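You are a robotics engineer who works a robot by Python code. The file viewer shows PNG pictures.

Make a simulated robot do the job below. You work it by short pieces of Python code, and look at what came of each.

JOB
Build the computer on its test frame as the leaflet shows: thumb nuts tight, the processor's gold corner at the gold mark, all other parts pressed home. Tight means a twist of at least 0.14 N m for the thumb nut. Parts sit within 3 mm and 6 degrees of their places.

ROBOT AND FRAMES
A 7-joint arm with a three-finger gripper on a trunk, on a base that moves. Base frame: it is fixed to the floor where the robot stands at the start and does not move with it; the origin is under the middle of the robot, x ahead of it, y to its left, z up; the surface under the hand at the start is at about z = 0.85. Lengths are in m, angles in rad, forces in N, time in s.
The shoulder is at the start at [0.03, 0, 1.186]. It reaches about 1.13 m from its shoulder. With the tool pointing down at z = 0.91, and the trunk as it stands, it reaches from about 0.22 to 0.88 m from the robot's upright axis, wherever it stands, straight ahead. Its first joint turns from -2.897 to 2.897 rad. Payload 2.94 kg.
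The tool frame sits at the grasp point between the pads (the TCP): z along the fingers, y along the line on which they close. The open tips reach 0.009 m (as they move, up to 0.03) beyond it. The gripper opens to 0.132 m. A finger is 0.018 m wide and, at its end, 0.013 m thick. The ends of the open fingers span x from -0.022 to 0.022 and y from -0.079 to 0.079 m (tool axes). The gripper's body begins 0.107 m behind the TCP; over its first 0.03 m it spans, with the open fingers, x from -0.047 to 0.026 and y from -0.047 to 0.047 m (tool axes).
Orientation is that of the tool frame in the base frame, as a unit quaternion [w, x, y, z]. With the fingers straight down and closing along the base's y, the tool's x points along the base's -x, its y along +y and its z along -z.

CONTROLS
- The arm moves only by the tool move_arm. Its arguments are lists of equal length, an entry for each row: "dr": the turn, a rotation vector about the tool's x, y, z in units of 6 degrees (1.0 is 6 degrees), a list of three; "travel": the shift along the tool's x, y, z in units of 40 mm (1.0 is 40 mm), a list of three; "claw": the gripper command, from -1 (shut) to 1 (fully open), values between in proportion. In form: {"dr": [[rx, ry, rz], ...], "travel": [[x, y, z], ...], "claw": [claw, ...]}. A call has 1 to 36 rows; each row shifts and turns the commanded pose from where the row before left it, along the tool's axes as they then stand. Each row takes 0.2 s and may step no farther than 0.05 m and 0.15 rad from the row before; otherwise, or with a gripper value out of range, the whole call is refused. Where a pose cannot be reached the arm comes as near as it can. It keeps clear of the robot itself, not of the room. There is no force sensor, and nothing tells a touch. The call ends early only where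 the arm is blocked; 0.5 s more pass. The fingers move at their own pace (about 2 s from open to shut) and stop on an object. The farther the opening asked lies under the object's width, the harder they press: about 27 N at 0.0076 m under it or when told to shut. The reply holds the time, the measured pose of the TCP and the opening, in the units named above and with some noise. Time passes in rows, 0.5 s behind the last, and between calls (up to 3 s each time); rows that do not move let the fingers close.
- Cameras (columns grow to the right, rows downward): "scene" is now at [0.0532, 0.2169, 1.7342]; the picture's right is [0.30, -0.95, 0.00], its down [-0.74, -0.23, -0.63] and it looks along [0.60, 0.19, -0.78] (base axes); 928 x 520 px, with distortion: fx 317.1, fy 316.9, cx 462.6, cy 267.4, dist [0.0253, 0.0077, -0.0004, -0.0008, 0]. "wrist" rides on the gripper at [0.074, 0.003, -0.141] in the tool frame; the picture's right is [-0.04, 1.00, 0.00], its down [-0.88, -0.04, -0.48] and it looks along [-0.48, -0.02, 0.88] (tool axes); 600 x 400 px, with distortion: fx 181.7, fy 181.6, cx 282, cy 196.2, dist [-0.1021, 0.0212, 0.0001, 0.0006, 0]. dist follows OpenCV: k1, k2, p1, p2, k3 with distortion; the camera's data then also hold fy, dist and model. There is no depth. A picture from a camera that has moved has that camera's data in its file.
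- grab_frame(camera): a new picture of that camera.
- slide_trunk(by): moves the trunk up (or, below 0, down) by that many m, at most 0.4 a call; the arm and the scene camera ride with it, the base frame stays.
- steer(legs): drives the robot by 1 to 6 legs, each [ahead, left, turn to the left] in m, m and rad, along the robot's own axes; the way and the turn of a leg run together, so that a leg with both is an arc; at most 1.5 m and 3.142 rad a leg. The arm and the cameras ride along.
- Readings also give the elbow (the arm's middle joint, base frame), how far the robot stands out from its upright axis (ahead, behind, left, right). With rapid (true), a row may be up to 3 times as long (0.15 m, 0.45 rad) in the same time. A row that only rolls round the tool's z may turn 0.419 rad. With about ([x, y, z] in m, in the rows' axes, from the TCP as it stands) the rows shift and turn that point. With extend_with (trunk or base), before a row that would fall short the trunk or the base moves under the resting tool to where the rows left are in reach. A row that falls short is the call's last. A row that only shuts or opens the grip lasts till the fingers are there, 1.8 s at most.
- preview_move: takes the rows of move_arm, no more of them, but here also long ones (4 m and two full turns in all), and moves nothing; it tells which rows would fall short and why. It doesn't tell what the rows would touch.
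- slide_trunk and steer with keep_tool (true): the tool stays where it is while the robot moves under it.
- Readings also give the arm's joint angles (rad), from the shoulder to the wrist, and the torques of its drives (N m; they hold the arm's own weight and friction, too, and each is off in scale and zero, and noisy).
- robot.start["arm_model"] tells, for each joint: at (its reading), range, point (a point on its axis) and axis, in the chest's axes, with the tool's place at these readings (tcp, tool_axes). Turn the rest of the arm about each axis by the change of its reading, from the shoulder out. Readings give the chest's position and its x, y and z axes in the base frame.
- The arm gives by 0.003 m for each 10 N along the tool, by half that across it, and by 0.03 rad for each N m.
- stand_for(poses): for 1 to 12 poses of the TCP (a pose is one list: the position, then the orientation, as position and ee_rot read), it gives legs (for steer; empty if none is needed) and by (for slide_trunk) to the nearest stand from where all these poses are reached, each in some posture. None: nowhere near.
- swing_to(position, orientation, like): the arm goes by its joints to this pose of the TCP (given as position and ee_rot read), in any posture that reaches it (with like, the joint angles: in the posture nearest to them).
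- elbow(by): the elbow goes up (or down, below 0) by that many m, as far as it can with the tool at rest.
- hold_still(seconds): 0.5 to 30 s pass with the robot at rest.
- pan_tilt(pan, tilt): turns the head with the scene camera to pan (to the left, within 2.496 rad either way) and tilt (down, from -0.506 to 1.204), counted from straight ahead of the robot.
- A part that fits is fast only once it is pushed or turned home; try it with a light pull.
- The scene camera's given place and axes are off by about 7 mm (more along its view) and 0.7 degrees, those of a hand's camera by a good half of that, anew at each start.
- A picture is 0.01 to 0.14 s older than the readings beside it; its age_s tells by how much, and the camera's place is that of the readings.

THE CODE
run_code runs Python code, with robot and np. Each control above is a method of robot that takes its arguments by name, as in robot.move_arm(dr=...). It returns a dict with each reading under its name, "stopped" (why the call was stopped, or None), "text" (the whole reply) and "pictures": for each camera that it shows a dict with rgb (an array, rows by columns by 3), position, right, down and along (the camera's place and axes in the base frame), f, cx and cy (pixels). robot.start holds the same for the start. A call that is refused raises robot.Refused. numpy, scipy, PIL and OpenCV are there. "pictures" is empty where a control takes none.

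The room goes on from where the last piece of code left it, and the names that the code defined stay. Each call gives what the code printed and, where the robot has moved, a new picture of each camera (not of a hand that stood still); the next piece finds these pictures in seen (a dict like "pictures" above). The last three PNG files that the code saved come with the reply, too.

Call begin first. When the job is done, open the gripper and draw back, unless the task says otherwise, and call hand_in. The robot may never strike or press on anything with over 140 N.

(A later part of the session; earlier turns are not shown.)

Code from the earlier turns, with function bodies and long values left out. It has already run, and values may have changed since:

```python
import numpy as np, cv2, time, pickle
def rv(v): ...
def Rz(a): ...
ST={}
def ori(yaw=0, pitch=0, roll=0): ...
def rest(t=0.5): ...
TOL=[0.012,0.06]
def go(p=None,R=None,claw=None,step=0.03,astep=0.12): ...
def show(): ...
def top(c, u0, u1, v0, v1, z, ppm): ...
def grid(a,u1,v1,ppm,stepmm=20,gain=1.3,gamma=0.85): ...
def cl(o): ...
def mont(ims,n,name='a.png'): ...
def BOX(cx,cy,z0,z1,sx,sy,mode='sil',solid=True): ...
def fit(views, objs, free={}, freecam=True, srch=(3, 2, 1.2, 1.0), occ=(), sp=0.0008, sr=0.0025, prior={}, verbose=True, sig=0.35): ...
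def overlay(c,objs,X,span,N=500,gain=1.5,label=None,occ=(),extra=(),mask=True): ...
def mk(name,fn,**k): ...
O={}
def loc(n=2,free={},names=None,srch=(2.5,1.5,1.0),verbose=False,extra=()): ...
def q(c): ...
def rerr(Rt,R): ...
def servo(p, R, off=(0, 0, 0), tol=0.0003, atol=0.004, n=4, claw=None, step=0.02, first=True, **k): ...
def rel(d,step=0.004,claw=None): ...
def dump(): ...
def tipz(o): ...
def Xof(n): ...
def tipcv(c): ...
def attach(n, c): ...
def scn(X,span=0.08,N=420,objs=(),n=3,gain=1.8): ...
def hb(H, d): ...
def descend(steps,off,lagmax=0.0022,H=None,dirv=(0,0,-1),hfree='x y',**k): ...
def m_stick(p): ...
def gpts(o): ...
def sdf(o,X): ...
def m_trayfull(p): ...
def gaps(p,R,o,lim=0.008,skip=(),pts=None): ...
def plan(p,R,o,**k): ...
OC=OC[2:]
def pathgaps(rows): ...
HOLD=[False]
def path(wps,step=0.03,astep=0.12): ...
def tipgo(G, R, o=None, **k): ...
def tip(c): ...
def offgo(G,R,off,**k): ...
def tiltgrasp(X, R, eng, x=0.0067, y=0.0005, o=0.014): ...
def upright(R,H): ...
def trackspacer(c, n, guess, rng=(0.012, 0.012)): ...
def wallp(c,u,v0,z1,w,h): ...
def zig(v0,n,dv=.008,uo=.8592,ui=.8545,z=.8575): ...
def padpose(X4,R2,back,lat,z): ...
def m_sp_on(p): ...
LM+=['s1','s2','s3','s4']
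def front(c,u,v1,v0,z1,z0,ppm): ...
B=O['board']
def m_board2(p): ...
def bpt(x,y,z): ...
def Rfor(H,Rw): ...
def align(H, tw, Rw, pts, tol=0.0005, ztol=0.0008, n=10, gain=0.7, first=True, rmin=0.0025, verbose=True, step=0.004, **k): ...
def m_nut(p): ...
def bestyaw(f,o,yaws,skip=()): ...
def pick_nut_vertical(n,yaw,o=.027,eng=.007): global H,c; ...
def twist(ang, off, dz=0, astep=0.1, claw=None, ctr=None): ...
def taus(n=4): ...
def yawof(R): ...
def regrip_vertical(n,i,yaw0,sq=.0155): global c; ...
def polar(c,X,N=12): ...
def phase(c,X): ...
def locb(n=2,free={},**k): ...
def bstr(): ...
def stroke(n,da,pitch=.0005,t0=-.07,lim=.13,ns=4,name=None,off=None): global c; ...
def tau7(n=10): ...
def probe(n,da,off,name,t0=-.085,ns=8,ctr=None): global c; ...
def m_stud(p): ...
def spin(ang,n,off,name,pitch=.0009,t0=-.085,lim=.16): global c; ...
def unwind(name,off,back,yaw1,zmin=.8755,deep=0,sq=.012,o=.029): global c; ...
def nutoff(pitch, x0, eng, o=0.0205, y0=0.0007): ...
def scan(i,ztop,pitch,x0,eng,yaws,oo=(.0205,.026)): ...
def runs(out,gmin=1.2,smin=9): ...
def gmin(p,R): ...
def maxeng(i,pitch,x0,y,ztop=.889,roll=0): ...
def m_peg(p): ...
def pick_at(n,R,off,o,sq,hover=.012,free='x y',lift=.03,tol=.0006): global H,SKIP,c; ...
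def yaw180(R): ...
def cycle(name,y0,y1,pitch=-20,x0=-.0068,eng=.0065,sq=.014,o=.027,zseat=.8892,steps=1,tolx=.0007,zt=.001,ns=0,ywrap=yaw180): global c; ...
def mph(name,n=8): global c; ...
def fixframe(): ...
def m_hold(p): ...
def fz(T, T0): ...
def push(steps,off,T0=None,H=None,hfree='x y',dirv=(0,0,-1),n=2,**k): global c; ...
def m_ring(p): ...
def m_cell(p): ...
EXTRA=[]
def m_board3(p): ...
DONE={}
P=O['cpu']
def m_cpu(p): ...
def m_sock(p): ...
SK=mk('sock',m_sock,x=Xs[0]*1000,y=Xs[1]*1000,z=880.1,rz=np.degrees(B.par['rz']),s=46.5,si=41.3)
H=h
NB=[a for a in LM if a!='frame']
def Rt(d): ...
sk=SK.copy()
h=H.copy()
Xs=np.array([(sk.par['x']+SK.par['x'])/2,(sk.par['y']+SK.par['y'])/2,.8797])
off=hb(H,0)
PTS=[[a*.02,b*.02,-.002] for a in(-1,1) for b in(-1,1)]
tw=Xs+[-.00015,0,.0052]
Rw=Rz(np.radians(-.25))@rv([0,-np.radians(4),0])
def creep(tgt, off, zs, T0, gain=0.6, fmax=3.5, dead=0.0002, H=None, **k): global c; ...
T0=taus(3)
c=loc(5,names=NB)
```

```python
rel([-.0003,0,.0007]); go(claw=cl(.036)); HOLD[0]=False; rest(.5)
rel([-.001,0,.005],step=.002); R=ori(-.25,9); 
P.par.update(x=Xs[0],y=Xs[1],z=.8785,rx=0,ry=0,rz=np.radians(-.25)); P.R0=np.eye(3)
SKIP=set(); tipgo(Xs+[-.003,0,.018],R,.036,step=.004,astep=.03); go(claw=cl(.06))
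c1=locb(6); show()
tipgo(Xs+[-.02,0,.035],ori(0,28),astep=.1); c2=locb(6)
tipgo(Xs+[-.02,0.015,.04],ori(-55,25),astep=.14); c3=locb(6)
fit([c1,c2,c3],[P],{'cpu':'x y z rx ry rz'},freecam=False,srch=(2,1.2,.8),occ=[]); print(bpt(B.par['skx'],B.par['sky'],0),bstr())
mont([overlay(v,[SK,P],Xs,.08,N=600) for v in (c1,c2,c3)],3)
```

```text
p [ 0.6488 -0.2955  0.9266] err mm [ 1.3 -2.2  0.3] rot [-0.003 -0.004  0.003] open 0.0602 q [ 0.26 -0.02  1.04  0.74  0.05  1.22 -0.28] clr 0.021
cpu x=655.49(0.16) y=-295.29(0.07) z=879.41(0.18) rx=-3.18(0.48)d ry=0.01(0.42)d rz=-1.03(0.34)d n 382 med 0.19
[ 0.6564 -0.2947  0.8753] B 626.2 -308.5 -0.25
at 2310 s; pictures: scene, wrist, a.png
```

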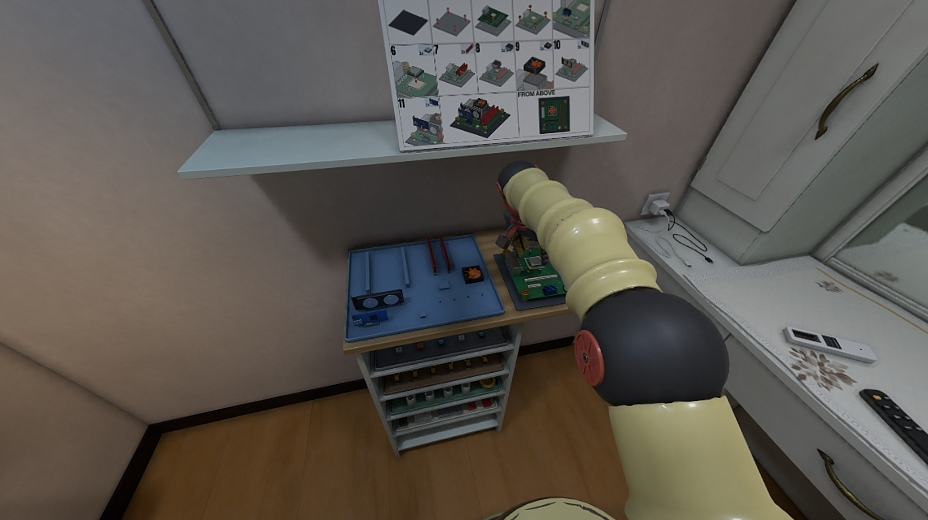

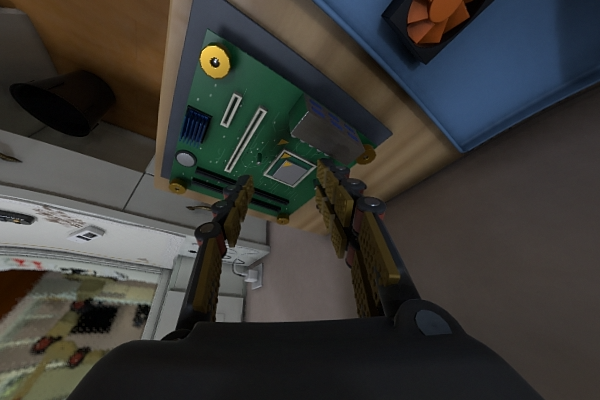

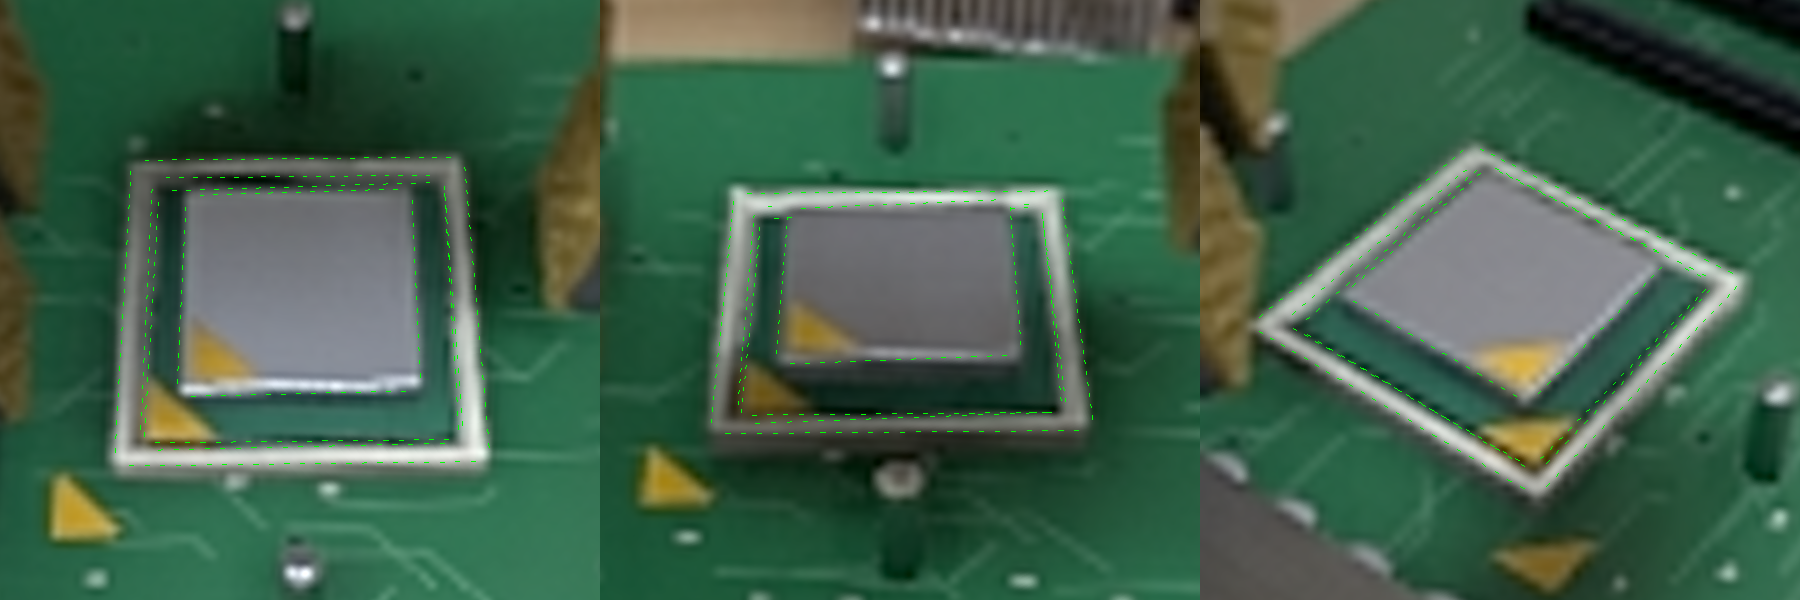

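```python
def m_lid(p): return [BOX(0,0,-.005,0,p['s'],p['s'],'top')]
L=mk('lid',m_lid,x=Xs[0]*1000,y=Xs[1]*1000,z=884,rz=-.25,s=30.4)
fit([c1,c2,c3],[L],{'lid':'x y z rx ry rz'},freecam=False,srch=(1.5,1,.8),occ=[])
ims=[overlay(v,[L],Xs,.06,N=500) for v in (c1,c2,c3)]
tipgo(Xs+[-.01,0,.04],ori(0,15),astep=.14); go(claw=-1); rest(.5)
CORN=np.array([.021,.0072,tipz(0)]); R=ori(0,14); tg=np.array([Xs[0],Xs[1],.8875])
P.par.update(x=Xs[0],y=Xs[1],z=.8785,rx=0,ry=0,rz=np.radians(-.25))
print(gaps(tg-[0,0,.004]-R@CORN,R,0.)); SKIP={'cpu'}
c=servo(tg,R,off=CORN,tol=.0008,n=3,step=.008,names=NB); T0=taus(3); TOL[0]=.03; show()
c=push([.001]*5+[.002]*8,CORN,T0,None,names=NB)
rel([0,0,.022],step=.004); TOL[0]=.012; SKIP=set()
mont(ims,3)
```

```text
lid x=655.50(0.20) y=-295.04(0.10) z=884.88(0.24) rx=-3.13(0.79)d ry=0.50(0.58)d rz=-0.66(0.53)d n 177 med 0.13
{'board': 3.2, 'cpu': -0.7}
  servo [ 0.48 -0.47  0.05] [-5.3 -0.4  0. ] sd [0.05 0.05 0.08]
p [ 0.6707 -0.3018  0.9184] err mm [ 1.7 -1.3  1. ] rot [ 0.003 -0.003  0.005] open 0.0 q [ 0.28 -0.01  1.07  0.74  0.08  1.12 -0.31] clr 0.025
cmd 1.0 [ 656.5  -294.68  886.06] F [-0.3 -0.1  1.2] o 0.0 
cmd 2.0 [ 656.57 -294.73  885.77] F [-0.3 -0.2  0.2] o 0.0 
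cmd 3.0 [ 656.82 -294.75  884.73] F [-0.4  0.2  0.8] o 0.0 
cmd 4.0 [ 657.07 -293.78  883.72] F [ 0.1 -0.3  0.4] o 0.0 
cmd 5.0 [ 656.96 -294.38  883.69] F [-1.9 -0.5  3.7] o 0.0 
cmd 7.0 [ 656.97 -294.34  883.64] F [-1.9  0.5  5.7] o 0.0 
cmd 9.0 [ 656.97 -294.34  883.59] F [-2.2  0.3  8.1] o 0.0 
cmd 11.0 [ 656.97 -294.33  883.57] F [-3.1  0.4 12.3] o 0.0 
cmd 13.0 [ 656.98 -294.31  883.51] F [-4.1  0.8 14.8] o 0.0 
cmd 15.0 [ 656.99 -294.27  883.46] F [-4.5  0.8 18.3] o 0.0 
cmd 17.0 [ 657.   -294.25  883.41] F [-6.1  0.6 21.3] o 0.0 
cmd 19.0 [ 657.   -294.21  883.37] F [-7.   1.1 24.5] o 0.0 
cmd 21.0 [ 657.   -294.17  883.32] F [-4.6  0.4 26. ] o 0.0
at 2324 s; pictures: scene, wrist, a.png
```

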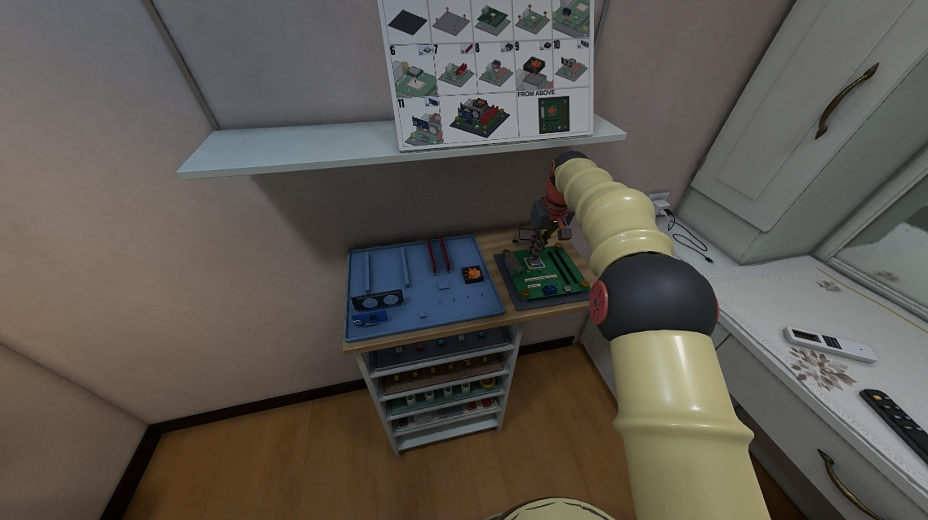

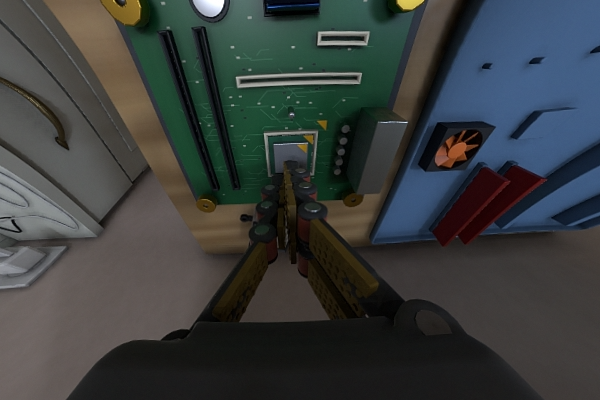

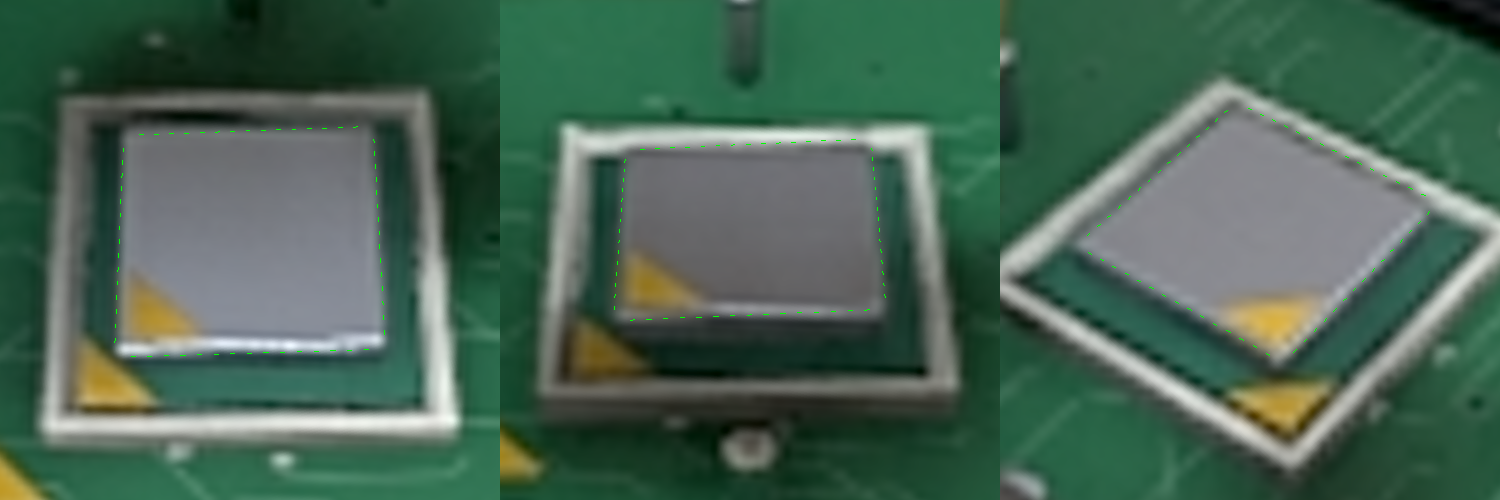

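```python
rel([-.01,0,.015],step=.01); go(claw=cl(.07)); 
tipgo(Xs+[-.003,0,.022],ori(0,10),astep=.1); c1=locb(6)
tipgo(Xs+[-.02,0,.035],ori(0,28),astep=.1); c2=locb(6)
tipgo(Xs+[-.02,0.015,.04],ori(-55,25),astep=.14); c3=locb(6)
tipgo(Xs+[-.02,-0.015,.04],ori(55,25),astep=.14); c4=locb(6)
L.par.update(z=.8838,rx=0,ry=0); fit([c1,c2,c3,c4],[L],{'lid':'x y z rx ry rz'},freecam=False,srch=(1.5,1,.8),occ=[]); print(bpt(B.par['skx'],B.par['sky'],0),bstr())
mont([overlay(v,[L],Xs,.065,N=450) for v in (c1,c2,c3,c4)],4)
```

```text
Traceback (most recent call last):
  File "code198", line 4, in <module>
    tipgo(Xs+[-.02,0.015,.04],ori(-55,25),astep=.14); c3=locb(6)
    ~~~~~^^^^^^^^^^^^^^^^^^^^^^^^^^^^^^^^^^^^^^^^^^^
RuntimeError: finger collision on path {'board': -0.5}
at 2329 s; pictures: scene, wrist
```

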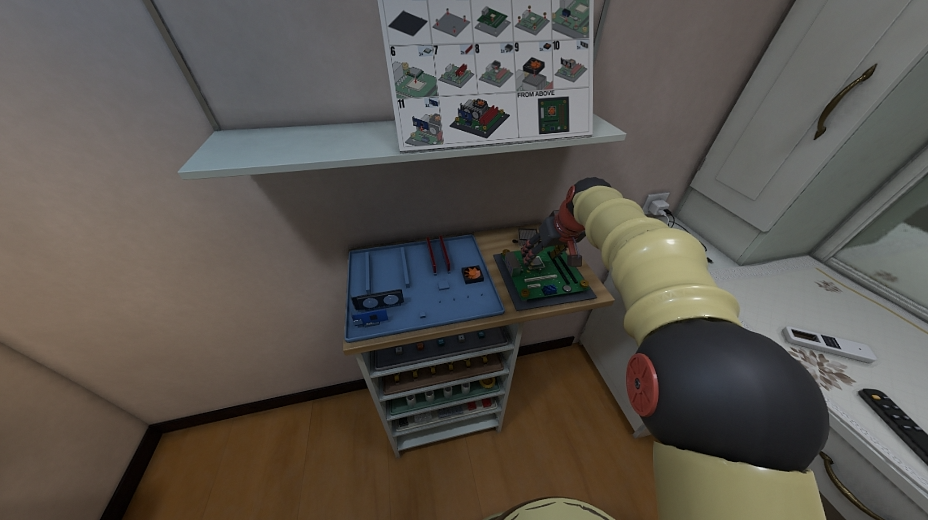

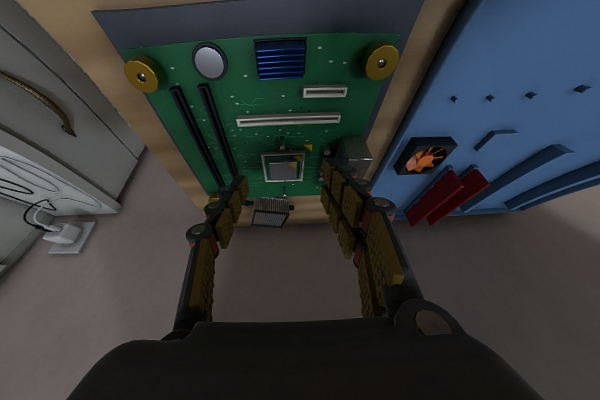

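```python
tipgo(Xs+[-.025,0,.055],ori(0,28),astep=.1)
tipgo(Xs+[-.025,0.015,.055],ori(-55,25),astep=.14); c3=locb(6)
tipgo(Xs+[-.025,-0.015,.055],ori(55,25),astep=.14); c4=locb(6)
L.par.update(z=.8838,rx=0,ry=0); fit([c1,c2,c3,c4],[L],{'lid':'x y z rx ry rz'},freecam=False,srch=(1.5,1,.8),occ=[]); print(bpt(B.par['skx'],B.par['sky'],0),bstr())
mont([overlay(v,[L],Xs,.065,N=450) for v in (c1,c2,c3,c4)],4)
```

```text
lid x=656.71(0.15) y=-295.16(0.08) z=883.59(0.17) rx=-0.07(0.59)d ry=0.25(0.51)d rz=-0.04(0.45)d n 240 med 0.12
[ 0.6564 -0.2947  0.8753] B 626.2 -308.6 -0.24
at 2336 s; pictures: scene, wrist, a.png
```

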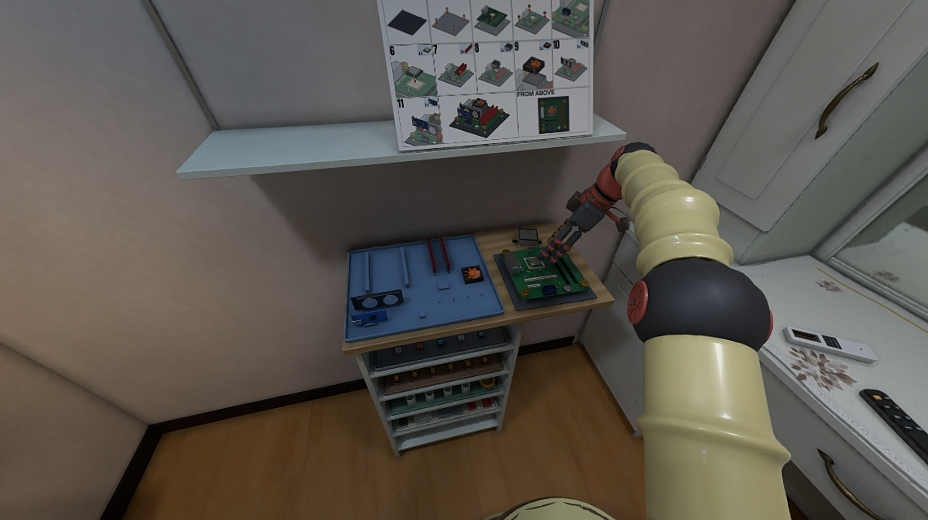

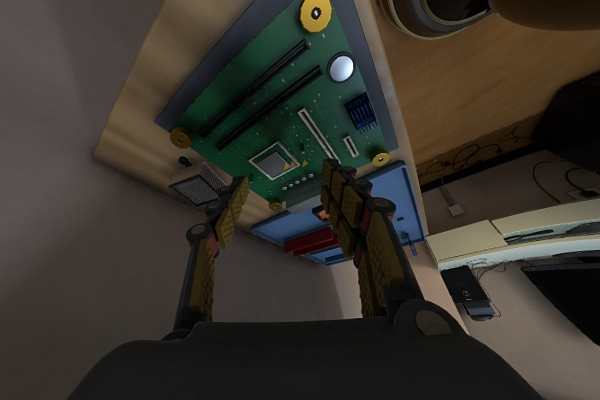

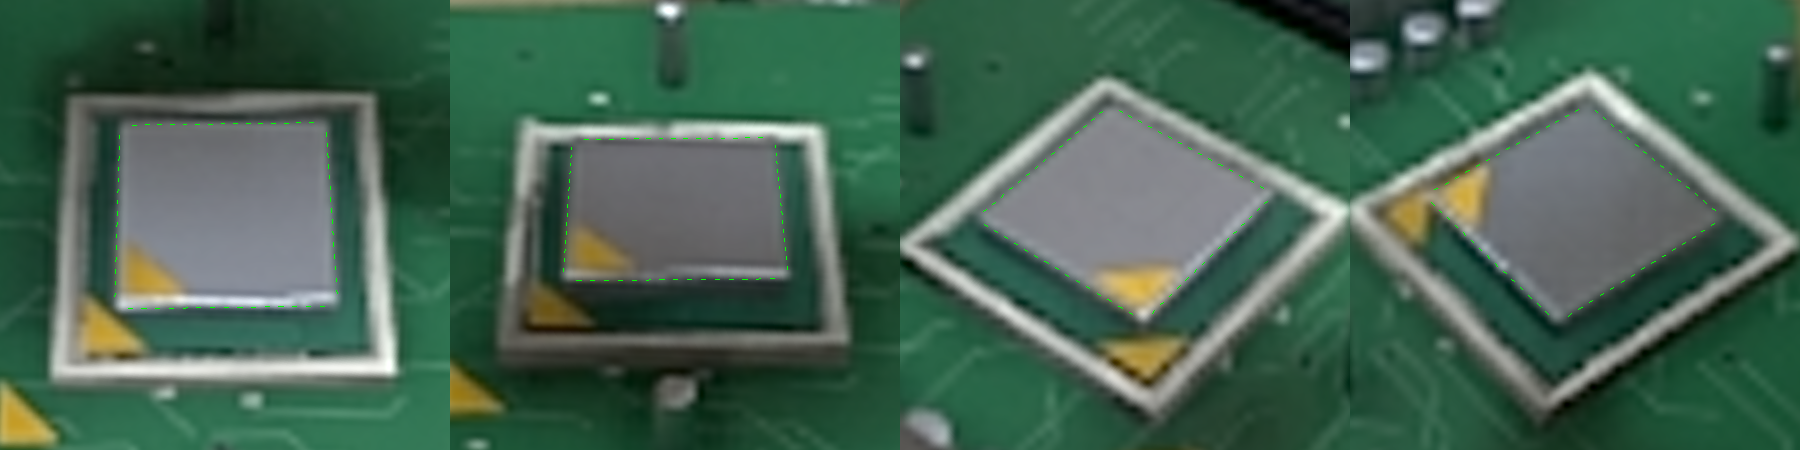

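```python
DONE['cpu']=O.pop('cpu'); EXTRA.append(BOX(B.par['skx'],B.par['sky'],0,.0083,.030,.030,'none')); dump()
VS=[]; Xm=bpt(0,-.0566,.0055)
tipgo(Xm+[-.01,0,.06],ori(0,10),.09,astep=.14); 
for y,p,d in ((0,8,[.0,0,.035]),(-90,-15,[-.02,.01,.05]),(-170,-15,[-.05,0,.04])):
    if y: tipgo(Xm+[-.03,0,.06],ori(y,p),astep=.14)
    tipgo(Xm+np.array(d),ori(y,p),astep=.14); VS.append(locb(8))
ims=[np.asarray(grid(top(v,.545,.705,-.39,-.34,.8808,5),.705,-.34,5,gain=2.2)) for v in VS]
mont(ims,3,'b.png')
VR=[]; X=(Xof('ram1')+Xof('ram2'))/2
go([.58,-.2,.975],ori(-90,0),astep=.14); go([.58,-.05,.975],ori(-20,20),astep=.14)
for y,p,d in ((-55,35,[-.06,.07,.035]),(0,32,[-.09,0,.03]),(50,35,[-.06,-.075,.035])):
    tipgo(X+np.array(d),ori(y,p),astep=.14); VR.append(loc(8,names=NB)); show()
fit(VR,[O[k] for k in NB],{'ram1':'x y z rz sx sy h','ram2':'x y z rz sx sy h'},srch=(1.5,1,.8),sp=.0007,sr=.0025,occ=OC)
mont([overlay(v,[O['ram1'],O['ram2']],X-[0,0,.018],.17,N=650,gain=2) for v in VR],3)
```

```text
p [0.6854 0.0532 0.9468] err mm [ 0.3 -0.5  2. ] rot [-0.008  0.005 -0.006] open 0.0896 q [-0.48  0.16  0.97  0.64 -0.63  1.34  1.58] clr 0.028
p [ 0.65   -0.0277  0.9423] err mm [0.1 0.5 1.7] rot [-0.001 -0.001  0.004] open 0.0896 q [-0.2  -0.36  1.15  1.11 -0.16  0.69  0.29] clr 0.107
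p [ 0.6871 -0.1141  0.9455] err mm [3.  0.3 0.7] rot [ 0.003  0.001 -0.002] open 0.0896 q [ 0.17 -0.12  1.1   0.87  0.61  1.04 -1.3 ] clr 0.045
ram1 x=754.37(0.36) y=-9.74(0.20) z=890.50(0.23) rz=1.19(0.14)d sx=132.16(0.63) sy=6.53(0.19) h=28.00(4.00) n 230 med 0.14
ram2 x=755.44(0.29) y=-49.59(0.16) z=890.46(0.21) rz=1.07(0.11)d sx=131.93(0.46) sy=6.38(0.18) h=28.00(4.00) n 260 med 0.11
at 2359 s; pictures: scene, wrist, b.png, a.png
```

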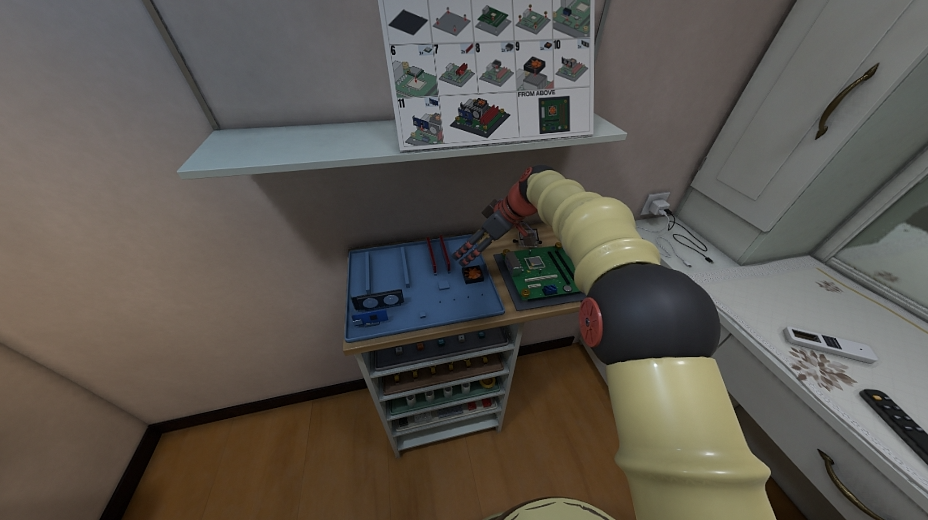

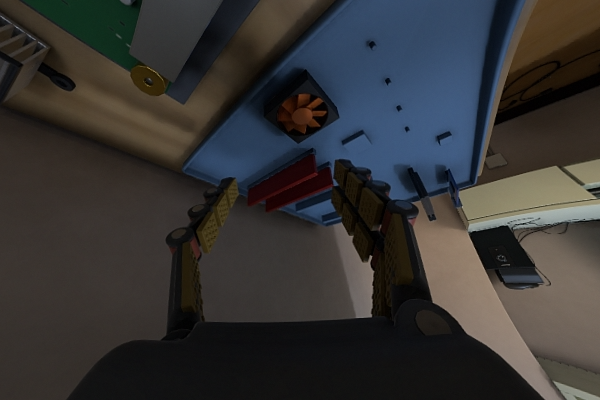

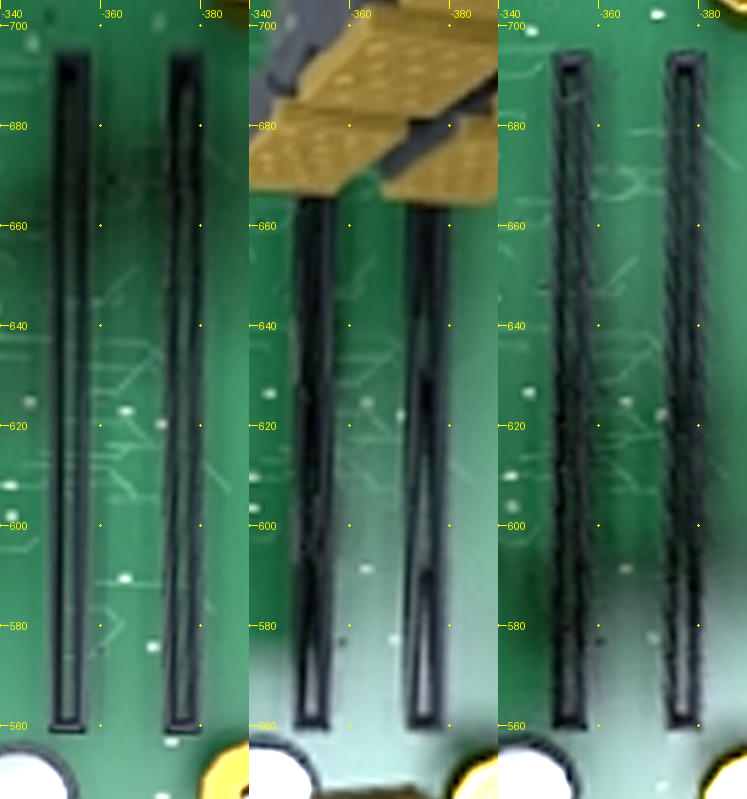

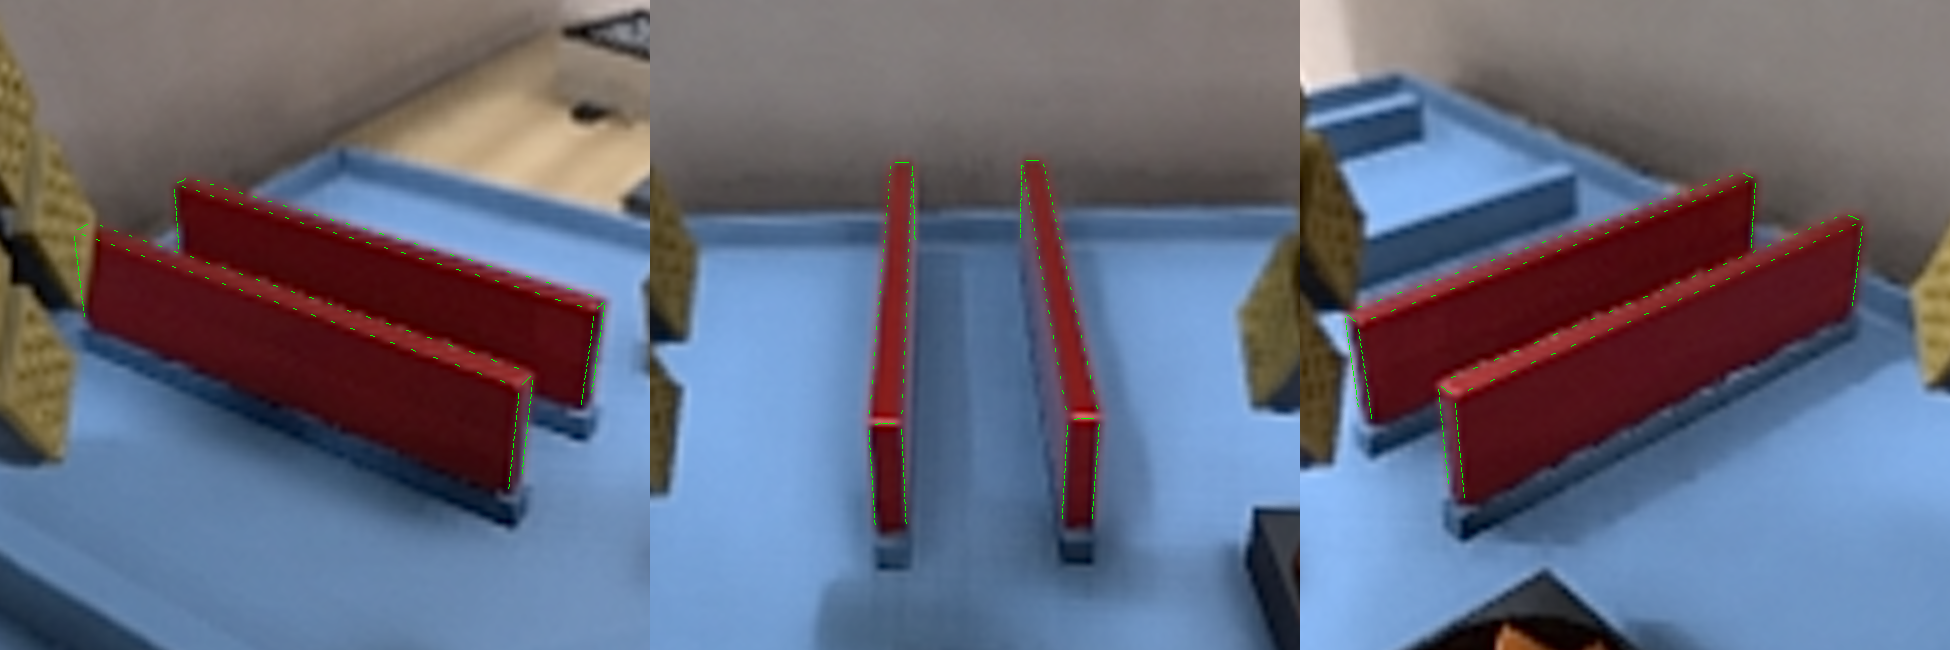

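```python
def m_ram(p): return [BOX(0,0,-p['h'],0,p['sx'],p['sy'],'sil'),BOX(0,0,-p['h']-p['th'],-p['h'],p['tx'],p['ty'],'none',False)]
for n in('ram1','ram2'): O[n].par.update(h=.030,th=.006,tx=.130,ty=.002)
PR=27; OFFM=nutoff(PR,.003,.015,o=.0064,y0=.0008); print(OFFM)
def pick_ram(n):
    global H,c,SKIP,NB
    X=Xof(n); R=ori(np.degrees(O[n].par['rz']),PR); off=OFFM
    for d in ([0,0,0],[0,0,.01],[-.02,0,.02]): plan(X+d-R@off,R,.02,skip={n})
    offgo(X+[-.09,0,.05],R,off,claw=cl(.022),astep=.14)
    c=servo(X+[-.06,0,.018],R,off=off,tol=.001,n=2,step=.01,names=NB)
    c=servo(X+[-.0,0,.003],R,off=off,tol=.0008,n=2,step=.008,names=NB,free={n:'y'},verbose=True); X=Xof(n)
    go(claw=cl(.014))
    c=servo(X,R,off=off,tol=.0005,n=4,step=.004,names=NB,atol=.006); show()
    SKIP={n}; T0=taus(3)
    go(claw=-1); rest(.5); LM.remove(n); NB=[a for a in LM if a!='frame']; c=loc(4,names=NB); H=attach(n,c); print(H,ST['open'],fz(ST['tau'],T0)); O[n].par['z']=0; HOLD[0]=True
    h=H.copy(); fit([c],[h],{h.name:'x y'},freecam=False,srch=(2,1.2,1))
    for k in range(4):
        rel([0,0,.0025],step=.003); T=ST['tau'].copy(); c=loc(2,names=NB); print(np.round((H.wpose(c)[0]-X)*1000,2),np.round(fz(T,T0),1))
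    show()
tipgo([.62,-.05,.94],ori(0,PR),astep=.14)
pick_ram('ram2')
c=loc(6,names=NB); h=H.copy(); fit([c],[h],{h.name:'x y'},freecam=False,srch=(2,1.2,1))
mont([overlay(c,[H],H.wpose(c)[0]+[-.05,0,-.02],.09,N=600,gain=2,extra=tipcv(c))],1)
```

```text
[-0.0038  0.0008  0.0151]
gaps {'ram1': 7.3} shelf 0.031 q [-0.13  0.04  1.02  0.84 -0.07  0.78  0.14]
gaps {} shelf 0.023 q [-0.13  0.03  1.01  0.83 -0.07  0.8   0.14]
gaps {} shelf 0.031 q [-0.13 -0.03  1.02  0.88 -0.07  0.8   0.15]
  servo [-0.12 -0.4   0.41] [ 0.5 -3.5  0.7] sd [0.15 0.07 0.18]
ram2 y=-49.80(0.08) n 84 med 0.14
  servo [ 1.35 -0.53 -0.21] [6.5 1.  3.3] sd [0.1  0.07 0.18]
ram2 y=-49.80(0.08) n 84 med 0.15
  servo [-0.06  0.83  0.29] [7.4 3.5 3.3] sd [0.1  0.07 0.18]
ram2 y=-49.81(0.09) n 84 med 0.16
  servo [-0.95 -0.2   0.2 ] [ 4.9 -1.9  3.2] sd [0.1  0.07 0.18]
  servo [ 0.5   0.33 -0.38] [-1.7  2.   3.6] sd [0.1  0.05 0.18]
  servo [-0.35  0.22  0.49] [-0.3  2.6  3.1] sd [0.1  0.05 0.18]
  servo [ 0.98 -0.17 -1.22] [-1.   2.7  3.3] sd [0.1  0.05 0.19]
  servo [-0.49 -0.1   0.63] [-0.6  2.3  3.3] sd [0.1  0.05 0.18]
  servo [-0.48 -0.05  0.38] [-0.5  2.6  3.6] sd [0.1  0.05 0.18]
p [ 0.7459 -0.0511  0.9016] err mm [ 1.3 -1.5  1.2] rot [ 0.001  0.004 -0.001] open 0.0136 q [-0.13  0.02  1.01  0.87 -0.06  0.78  0.14] clr 0.031
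ram2_h x=-3.66 y=0.85 z=14.51 rx=0.00d ry=0.00d rz=0.00d h=30.00 sx=131.93 sy=6.38 th=6.00 tx=130.00 ty=2.00 0.0071 [ 0.7018 -0.8987 -0.6481]
ram2_h x=-3.40(0.21) y=0.92(0.07) n 58 med 0.14
[-0.22  0.02  3.32] [ 0.4 -0.6 -0.5]
[-0.38  0.1   5.32] [-0.5 -0.7 -0.6]
[-0.73  0.43  7.92] [ 0.4 -0.  -0.6]
[-0.85  0.61 11.03] [ 0.5  0.2 -0.1]
p [ 0.7451 -0.0503  0.9119] err mm [ 0.5 -0.7  1.5] rot [ 0.001  0.004 -0.001] open 0.0069 q [-0.13  0.02  1.    0.86 -0.06  0.79  0.14] clr 0.023
ram2_h x=-3.40(0.21) y=1.00(0.07) n 58 med 0.19
at 2377 s; pictures: scene, wrist, a.png
```

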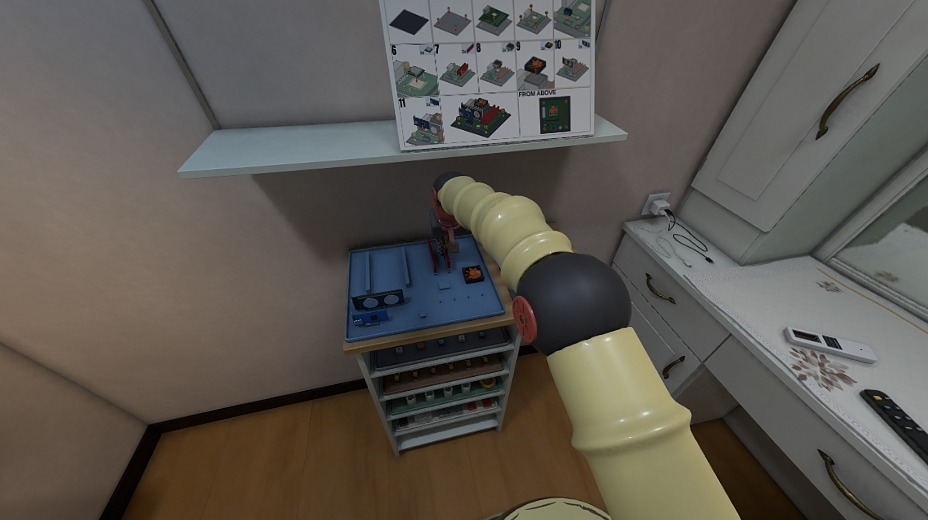

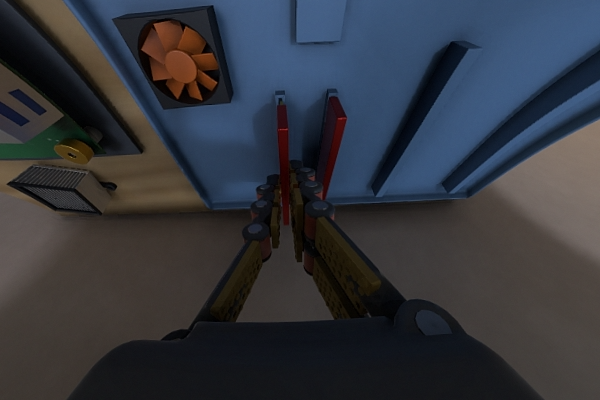

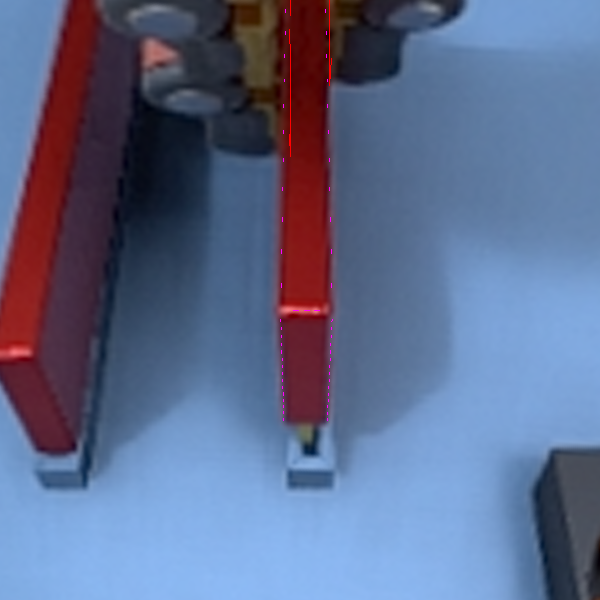

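```python
def carry_ram(ykey):
    global c,H,off,Rw,tw,SL,SKIP
    SKIP=set(); off=hb(H,0); X=H.wpose(ST['c'])[0]; R=Rfor(H,Rz(np.radians(1.1)))
    offgo(X+[-.03,0,.012],R,off,step=.01); offgo([.64,X[1],.962],R,off,step=.02)
    Rw=Rz(B.par['rz']); R=Rfor(H,Rw); Xs=bpt(B.par['rx_'],B.par[ykey],.0055)
    offgo([.63,Xs[1],.962],R,off,step=.025); c=locb(3); ST['bp']=ST['cp']-c['p']; ST['ba']=rerr(ST['cR'],c['R'])
    V=[]
    for d in ([0.0,.012,.062],[.0,-.010,.062],[.02,0,.06]):
        offgo(Xs+np.array(d),R,off,step=.01); V.append(locb(5))
    Xs=bpt(B.par['rx_'],B.par[ykey],.0055); print(Xs,bstr())
    h=H.copy(); fit(V,[h],{h.name:'x y rx rz'},freecam=False,srch=(2,1.2,1),prior={(h.name,'rx'):.01,(h.name,'rz'):.01})
    return V,h
V,h=carry_ram('r2y'); print(H)
mont([overlay(v,[B,h],bpt(-.05,-.068,.015),.07,N=600,gain=2.2) for v in V],3)
```

```text
[ 0.6264 -0.3769  0.8808] B 626.6 -308.8 -0.29
ram2_h x=-3.40(0.12) y=0.80(0.08) rx=0.27(0.29)d rz=0.40(0.13)d n 168 med 0.23
ram2_h x=-3.66 y=0.85 z=14.51 rx=0.00d ry=0.00d rz=0.00d h=30.00 sx=131.93 sy=6.38 th=6.00 tx=130.00 ty=2.00
at 2386 s; pictures: scene, wrist, a.png
```

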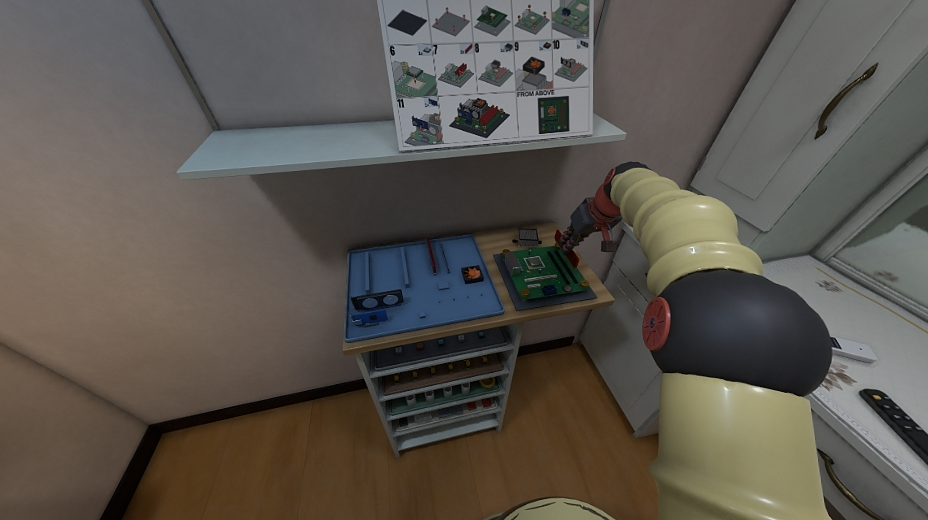

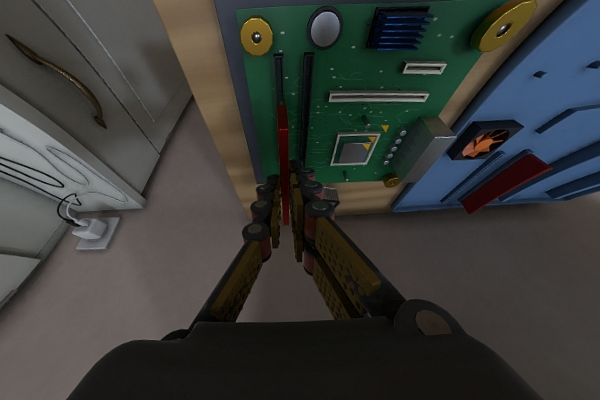

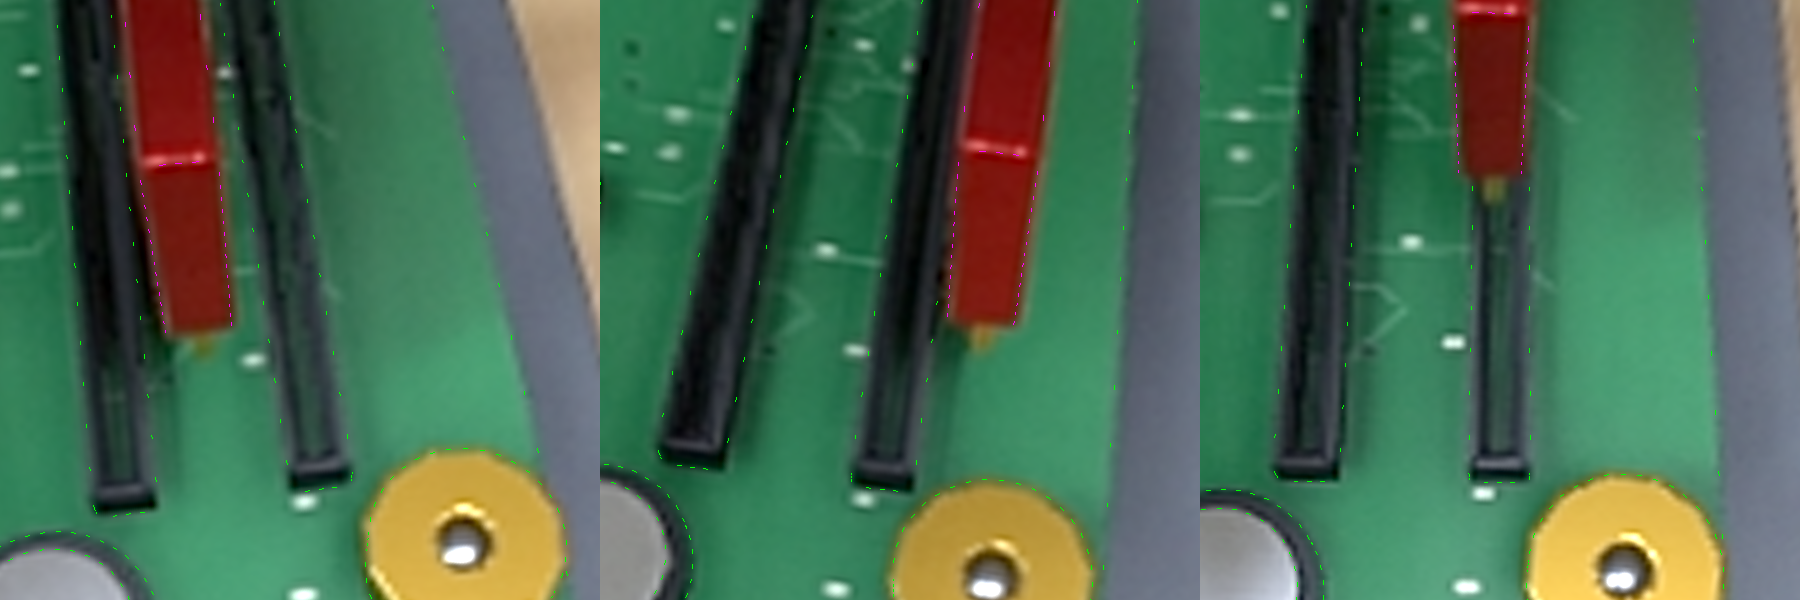

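```python
H=h; off=hb(H,0); Rw=Rz(B.par['rz']); Xs=bpt(B.par['rx_'],B.par['r2y'],.0055)
PTS=[[a*.066,0,-.036] for a in(-1,1)]
tw=Xs+[0,0,.036+.0025]
offgo(tw+[0,0,.008],Rfor(H,Rw),off,step=.008)
c=locb(5); Xs=bpt(B.par['rx_'],B.par['r2y'],.0055); Rw=Rz(B.par['rz']); tw=Xs+[0,0,.0385]; print(bstr(),q(c))
c=align(H,tw,Rw,PTS,tol=.00045,ztol=.0009,n=10,names=NB,rmin=.002)
c=loc(6,names=NB)
mont([overlay(c,[B,H],Xs+[-.062,0,.005],.04,N=600,gain=2.2),overlay(c,[B,H],Xs+[0,0,.02],.14,N=600,gain=2.2)],2)
```

```text
B 626.5 -308.9 -0.26 fan:147/0.15 ram1:97/0.24 board:668/0.18
  align [-1.21 -0.27 -1.01] [-4.3  6.2  6.8] max xy 1.41 z 1.42
  align [ 0.96 -0.31 -0.32] [-5.3  4.7 -1.4] max xy 1.04 z 0.63
  align [-0.06  0.16  0.87] [ 1.7 -7.2 -2.1] max xy 0.30 z 1.34
  align [-0.06 -0.46 -0.86] [ 2.9  0.6 -2. ] max xy 0.60 z 0.90
  align [0.72 0.14 0.69] [ 2.5  0.7 -2.2] max xy 0.78 z 0.74
  align [ 0.6  -0.41 -0.53] [ 2.7  0.3 -2.1] max xy 0.81 z 0.55
  align [-0.68 -0.31  0.72] [-4.9  0.6  4.7] max xy 0.92 z 0.76
  align [ 0.49  0.28 -0.88] [ 1.6 -1.4 -2.2] max xy 0.64 z 0.97
  align [ 0.1  -0.46  0.27] [ 1.3 -1.9 -2.3] max xy 0.62 z 0.40
  align [ 0.06 -0.07  0.12] [ 0.9 -1.9 -2.3] max xy 0.22 z 0.24
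at 2394 s; pictures: scene, wrist, a.png
```

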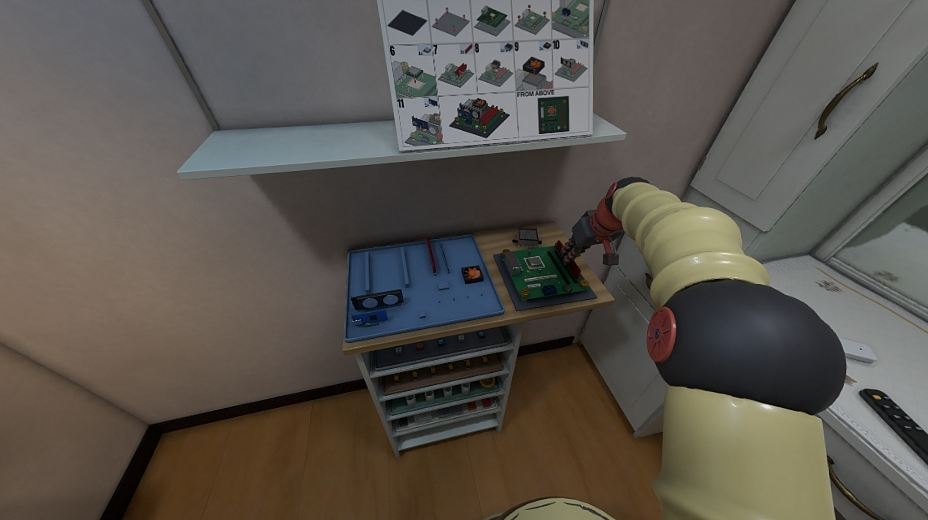

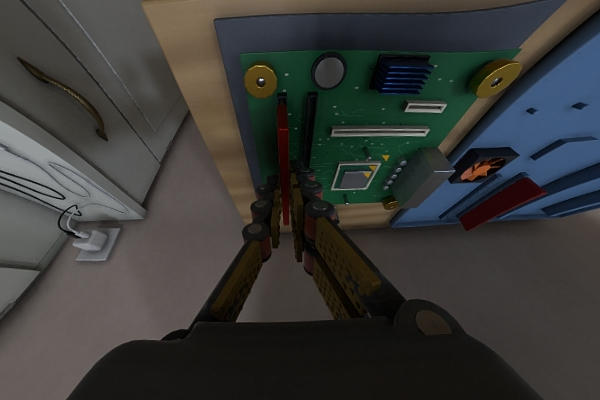

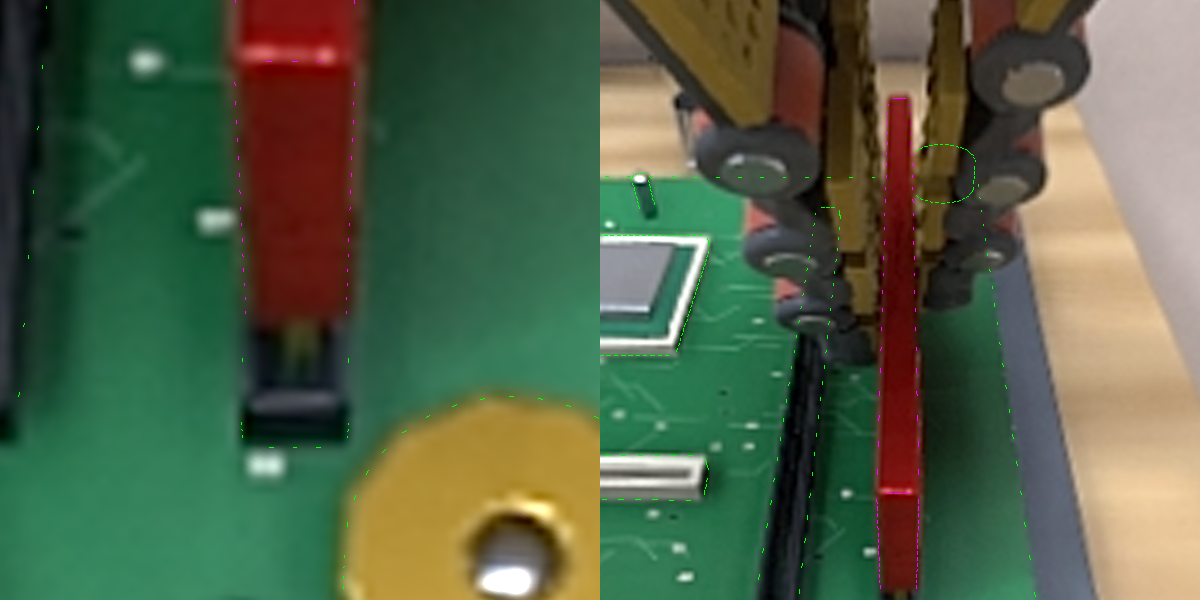

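```python
T0=taus(3); offb=off+H.pose()[1]@[0,0,-.036]; SKIP={'board'}
print(creep(Xs+[0,.0001,0],offb,[.0007]*5+[.001]*6,T0,H=None,names=NB,fmax=4))
c=loc(6,names=NB)
mont([overlay(c,[B,H],Xs+[-.062,0,.005],.04,N=600,gain=2.2)],1)
```

```text
err [ 0.1  -0.34] z 882.13 F [ 0.2 -0.2  0.2] o 0.0069 
err [ 0.01 -0.37] z 882.27 F [ 0.1  0.1 -0.1] o 0.0069 
err [ 0.16 -0.19] z 881.26 F [-0.   0.6  0.8] o 0.0069 
err [ 0.17 -0.26] z 881.24 F [-0.4  0.9  1.9] o 0.0069 
err [ 0.15 -0.27] z 881.13 F [-0.6  1.3  3.6] o 0.0069 
err [ 0.1  -0.03] z 878.61 F [-0.4 -0.2 -0. ] o 0.0069 
err [ 0.12 -0.03] z 878.60 F [-1.3 -0.8  1.5] o 0.0069 
err [0.11 0.06] z 878.34 F [-1.2 -0.8  0.9] o 0.0069 
err [-0.25 -0.02] z 876.68 F [-1.2  0.2  2.1] o 0.0072 
err [-0.25 -0.01] z 876.67 F [-4.4 -0.7  4.4] o 0.0069 
False
at 2399 s; pictures: scene, wrist, a.png
```

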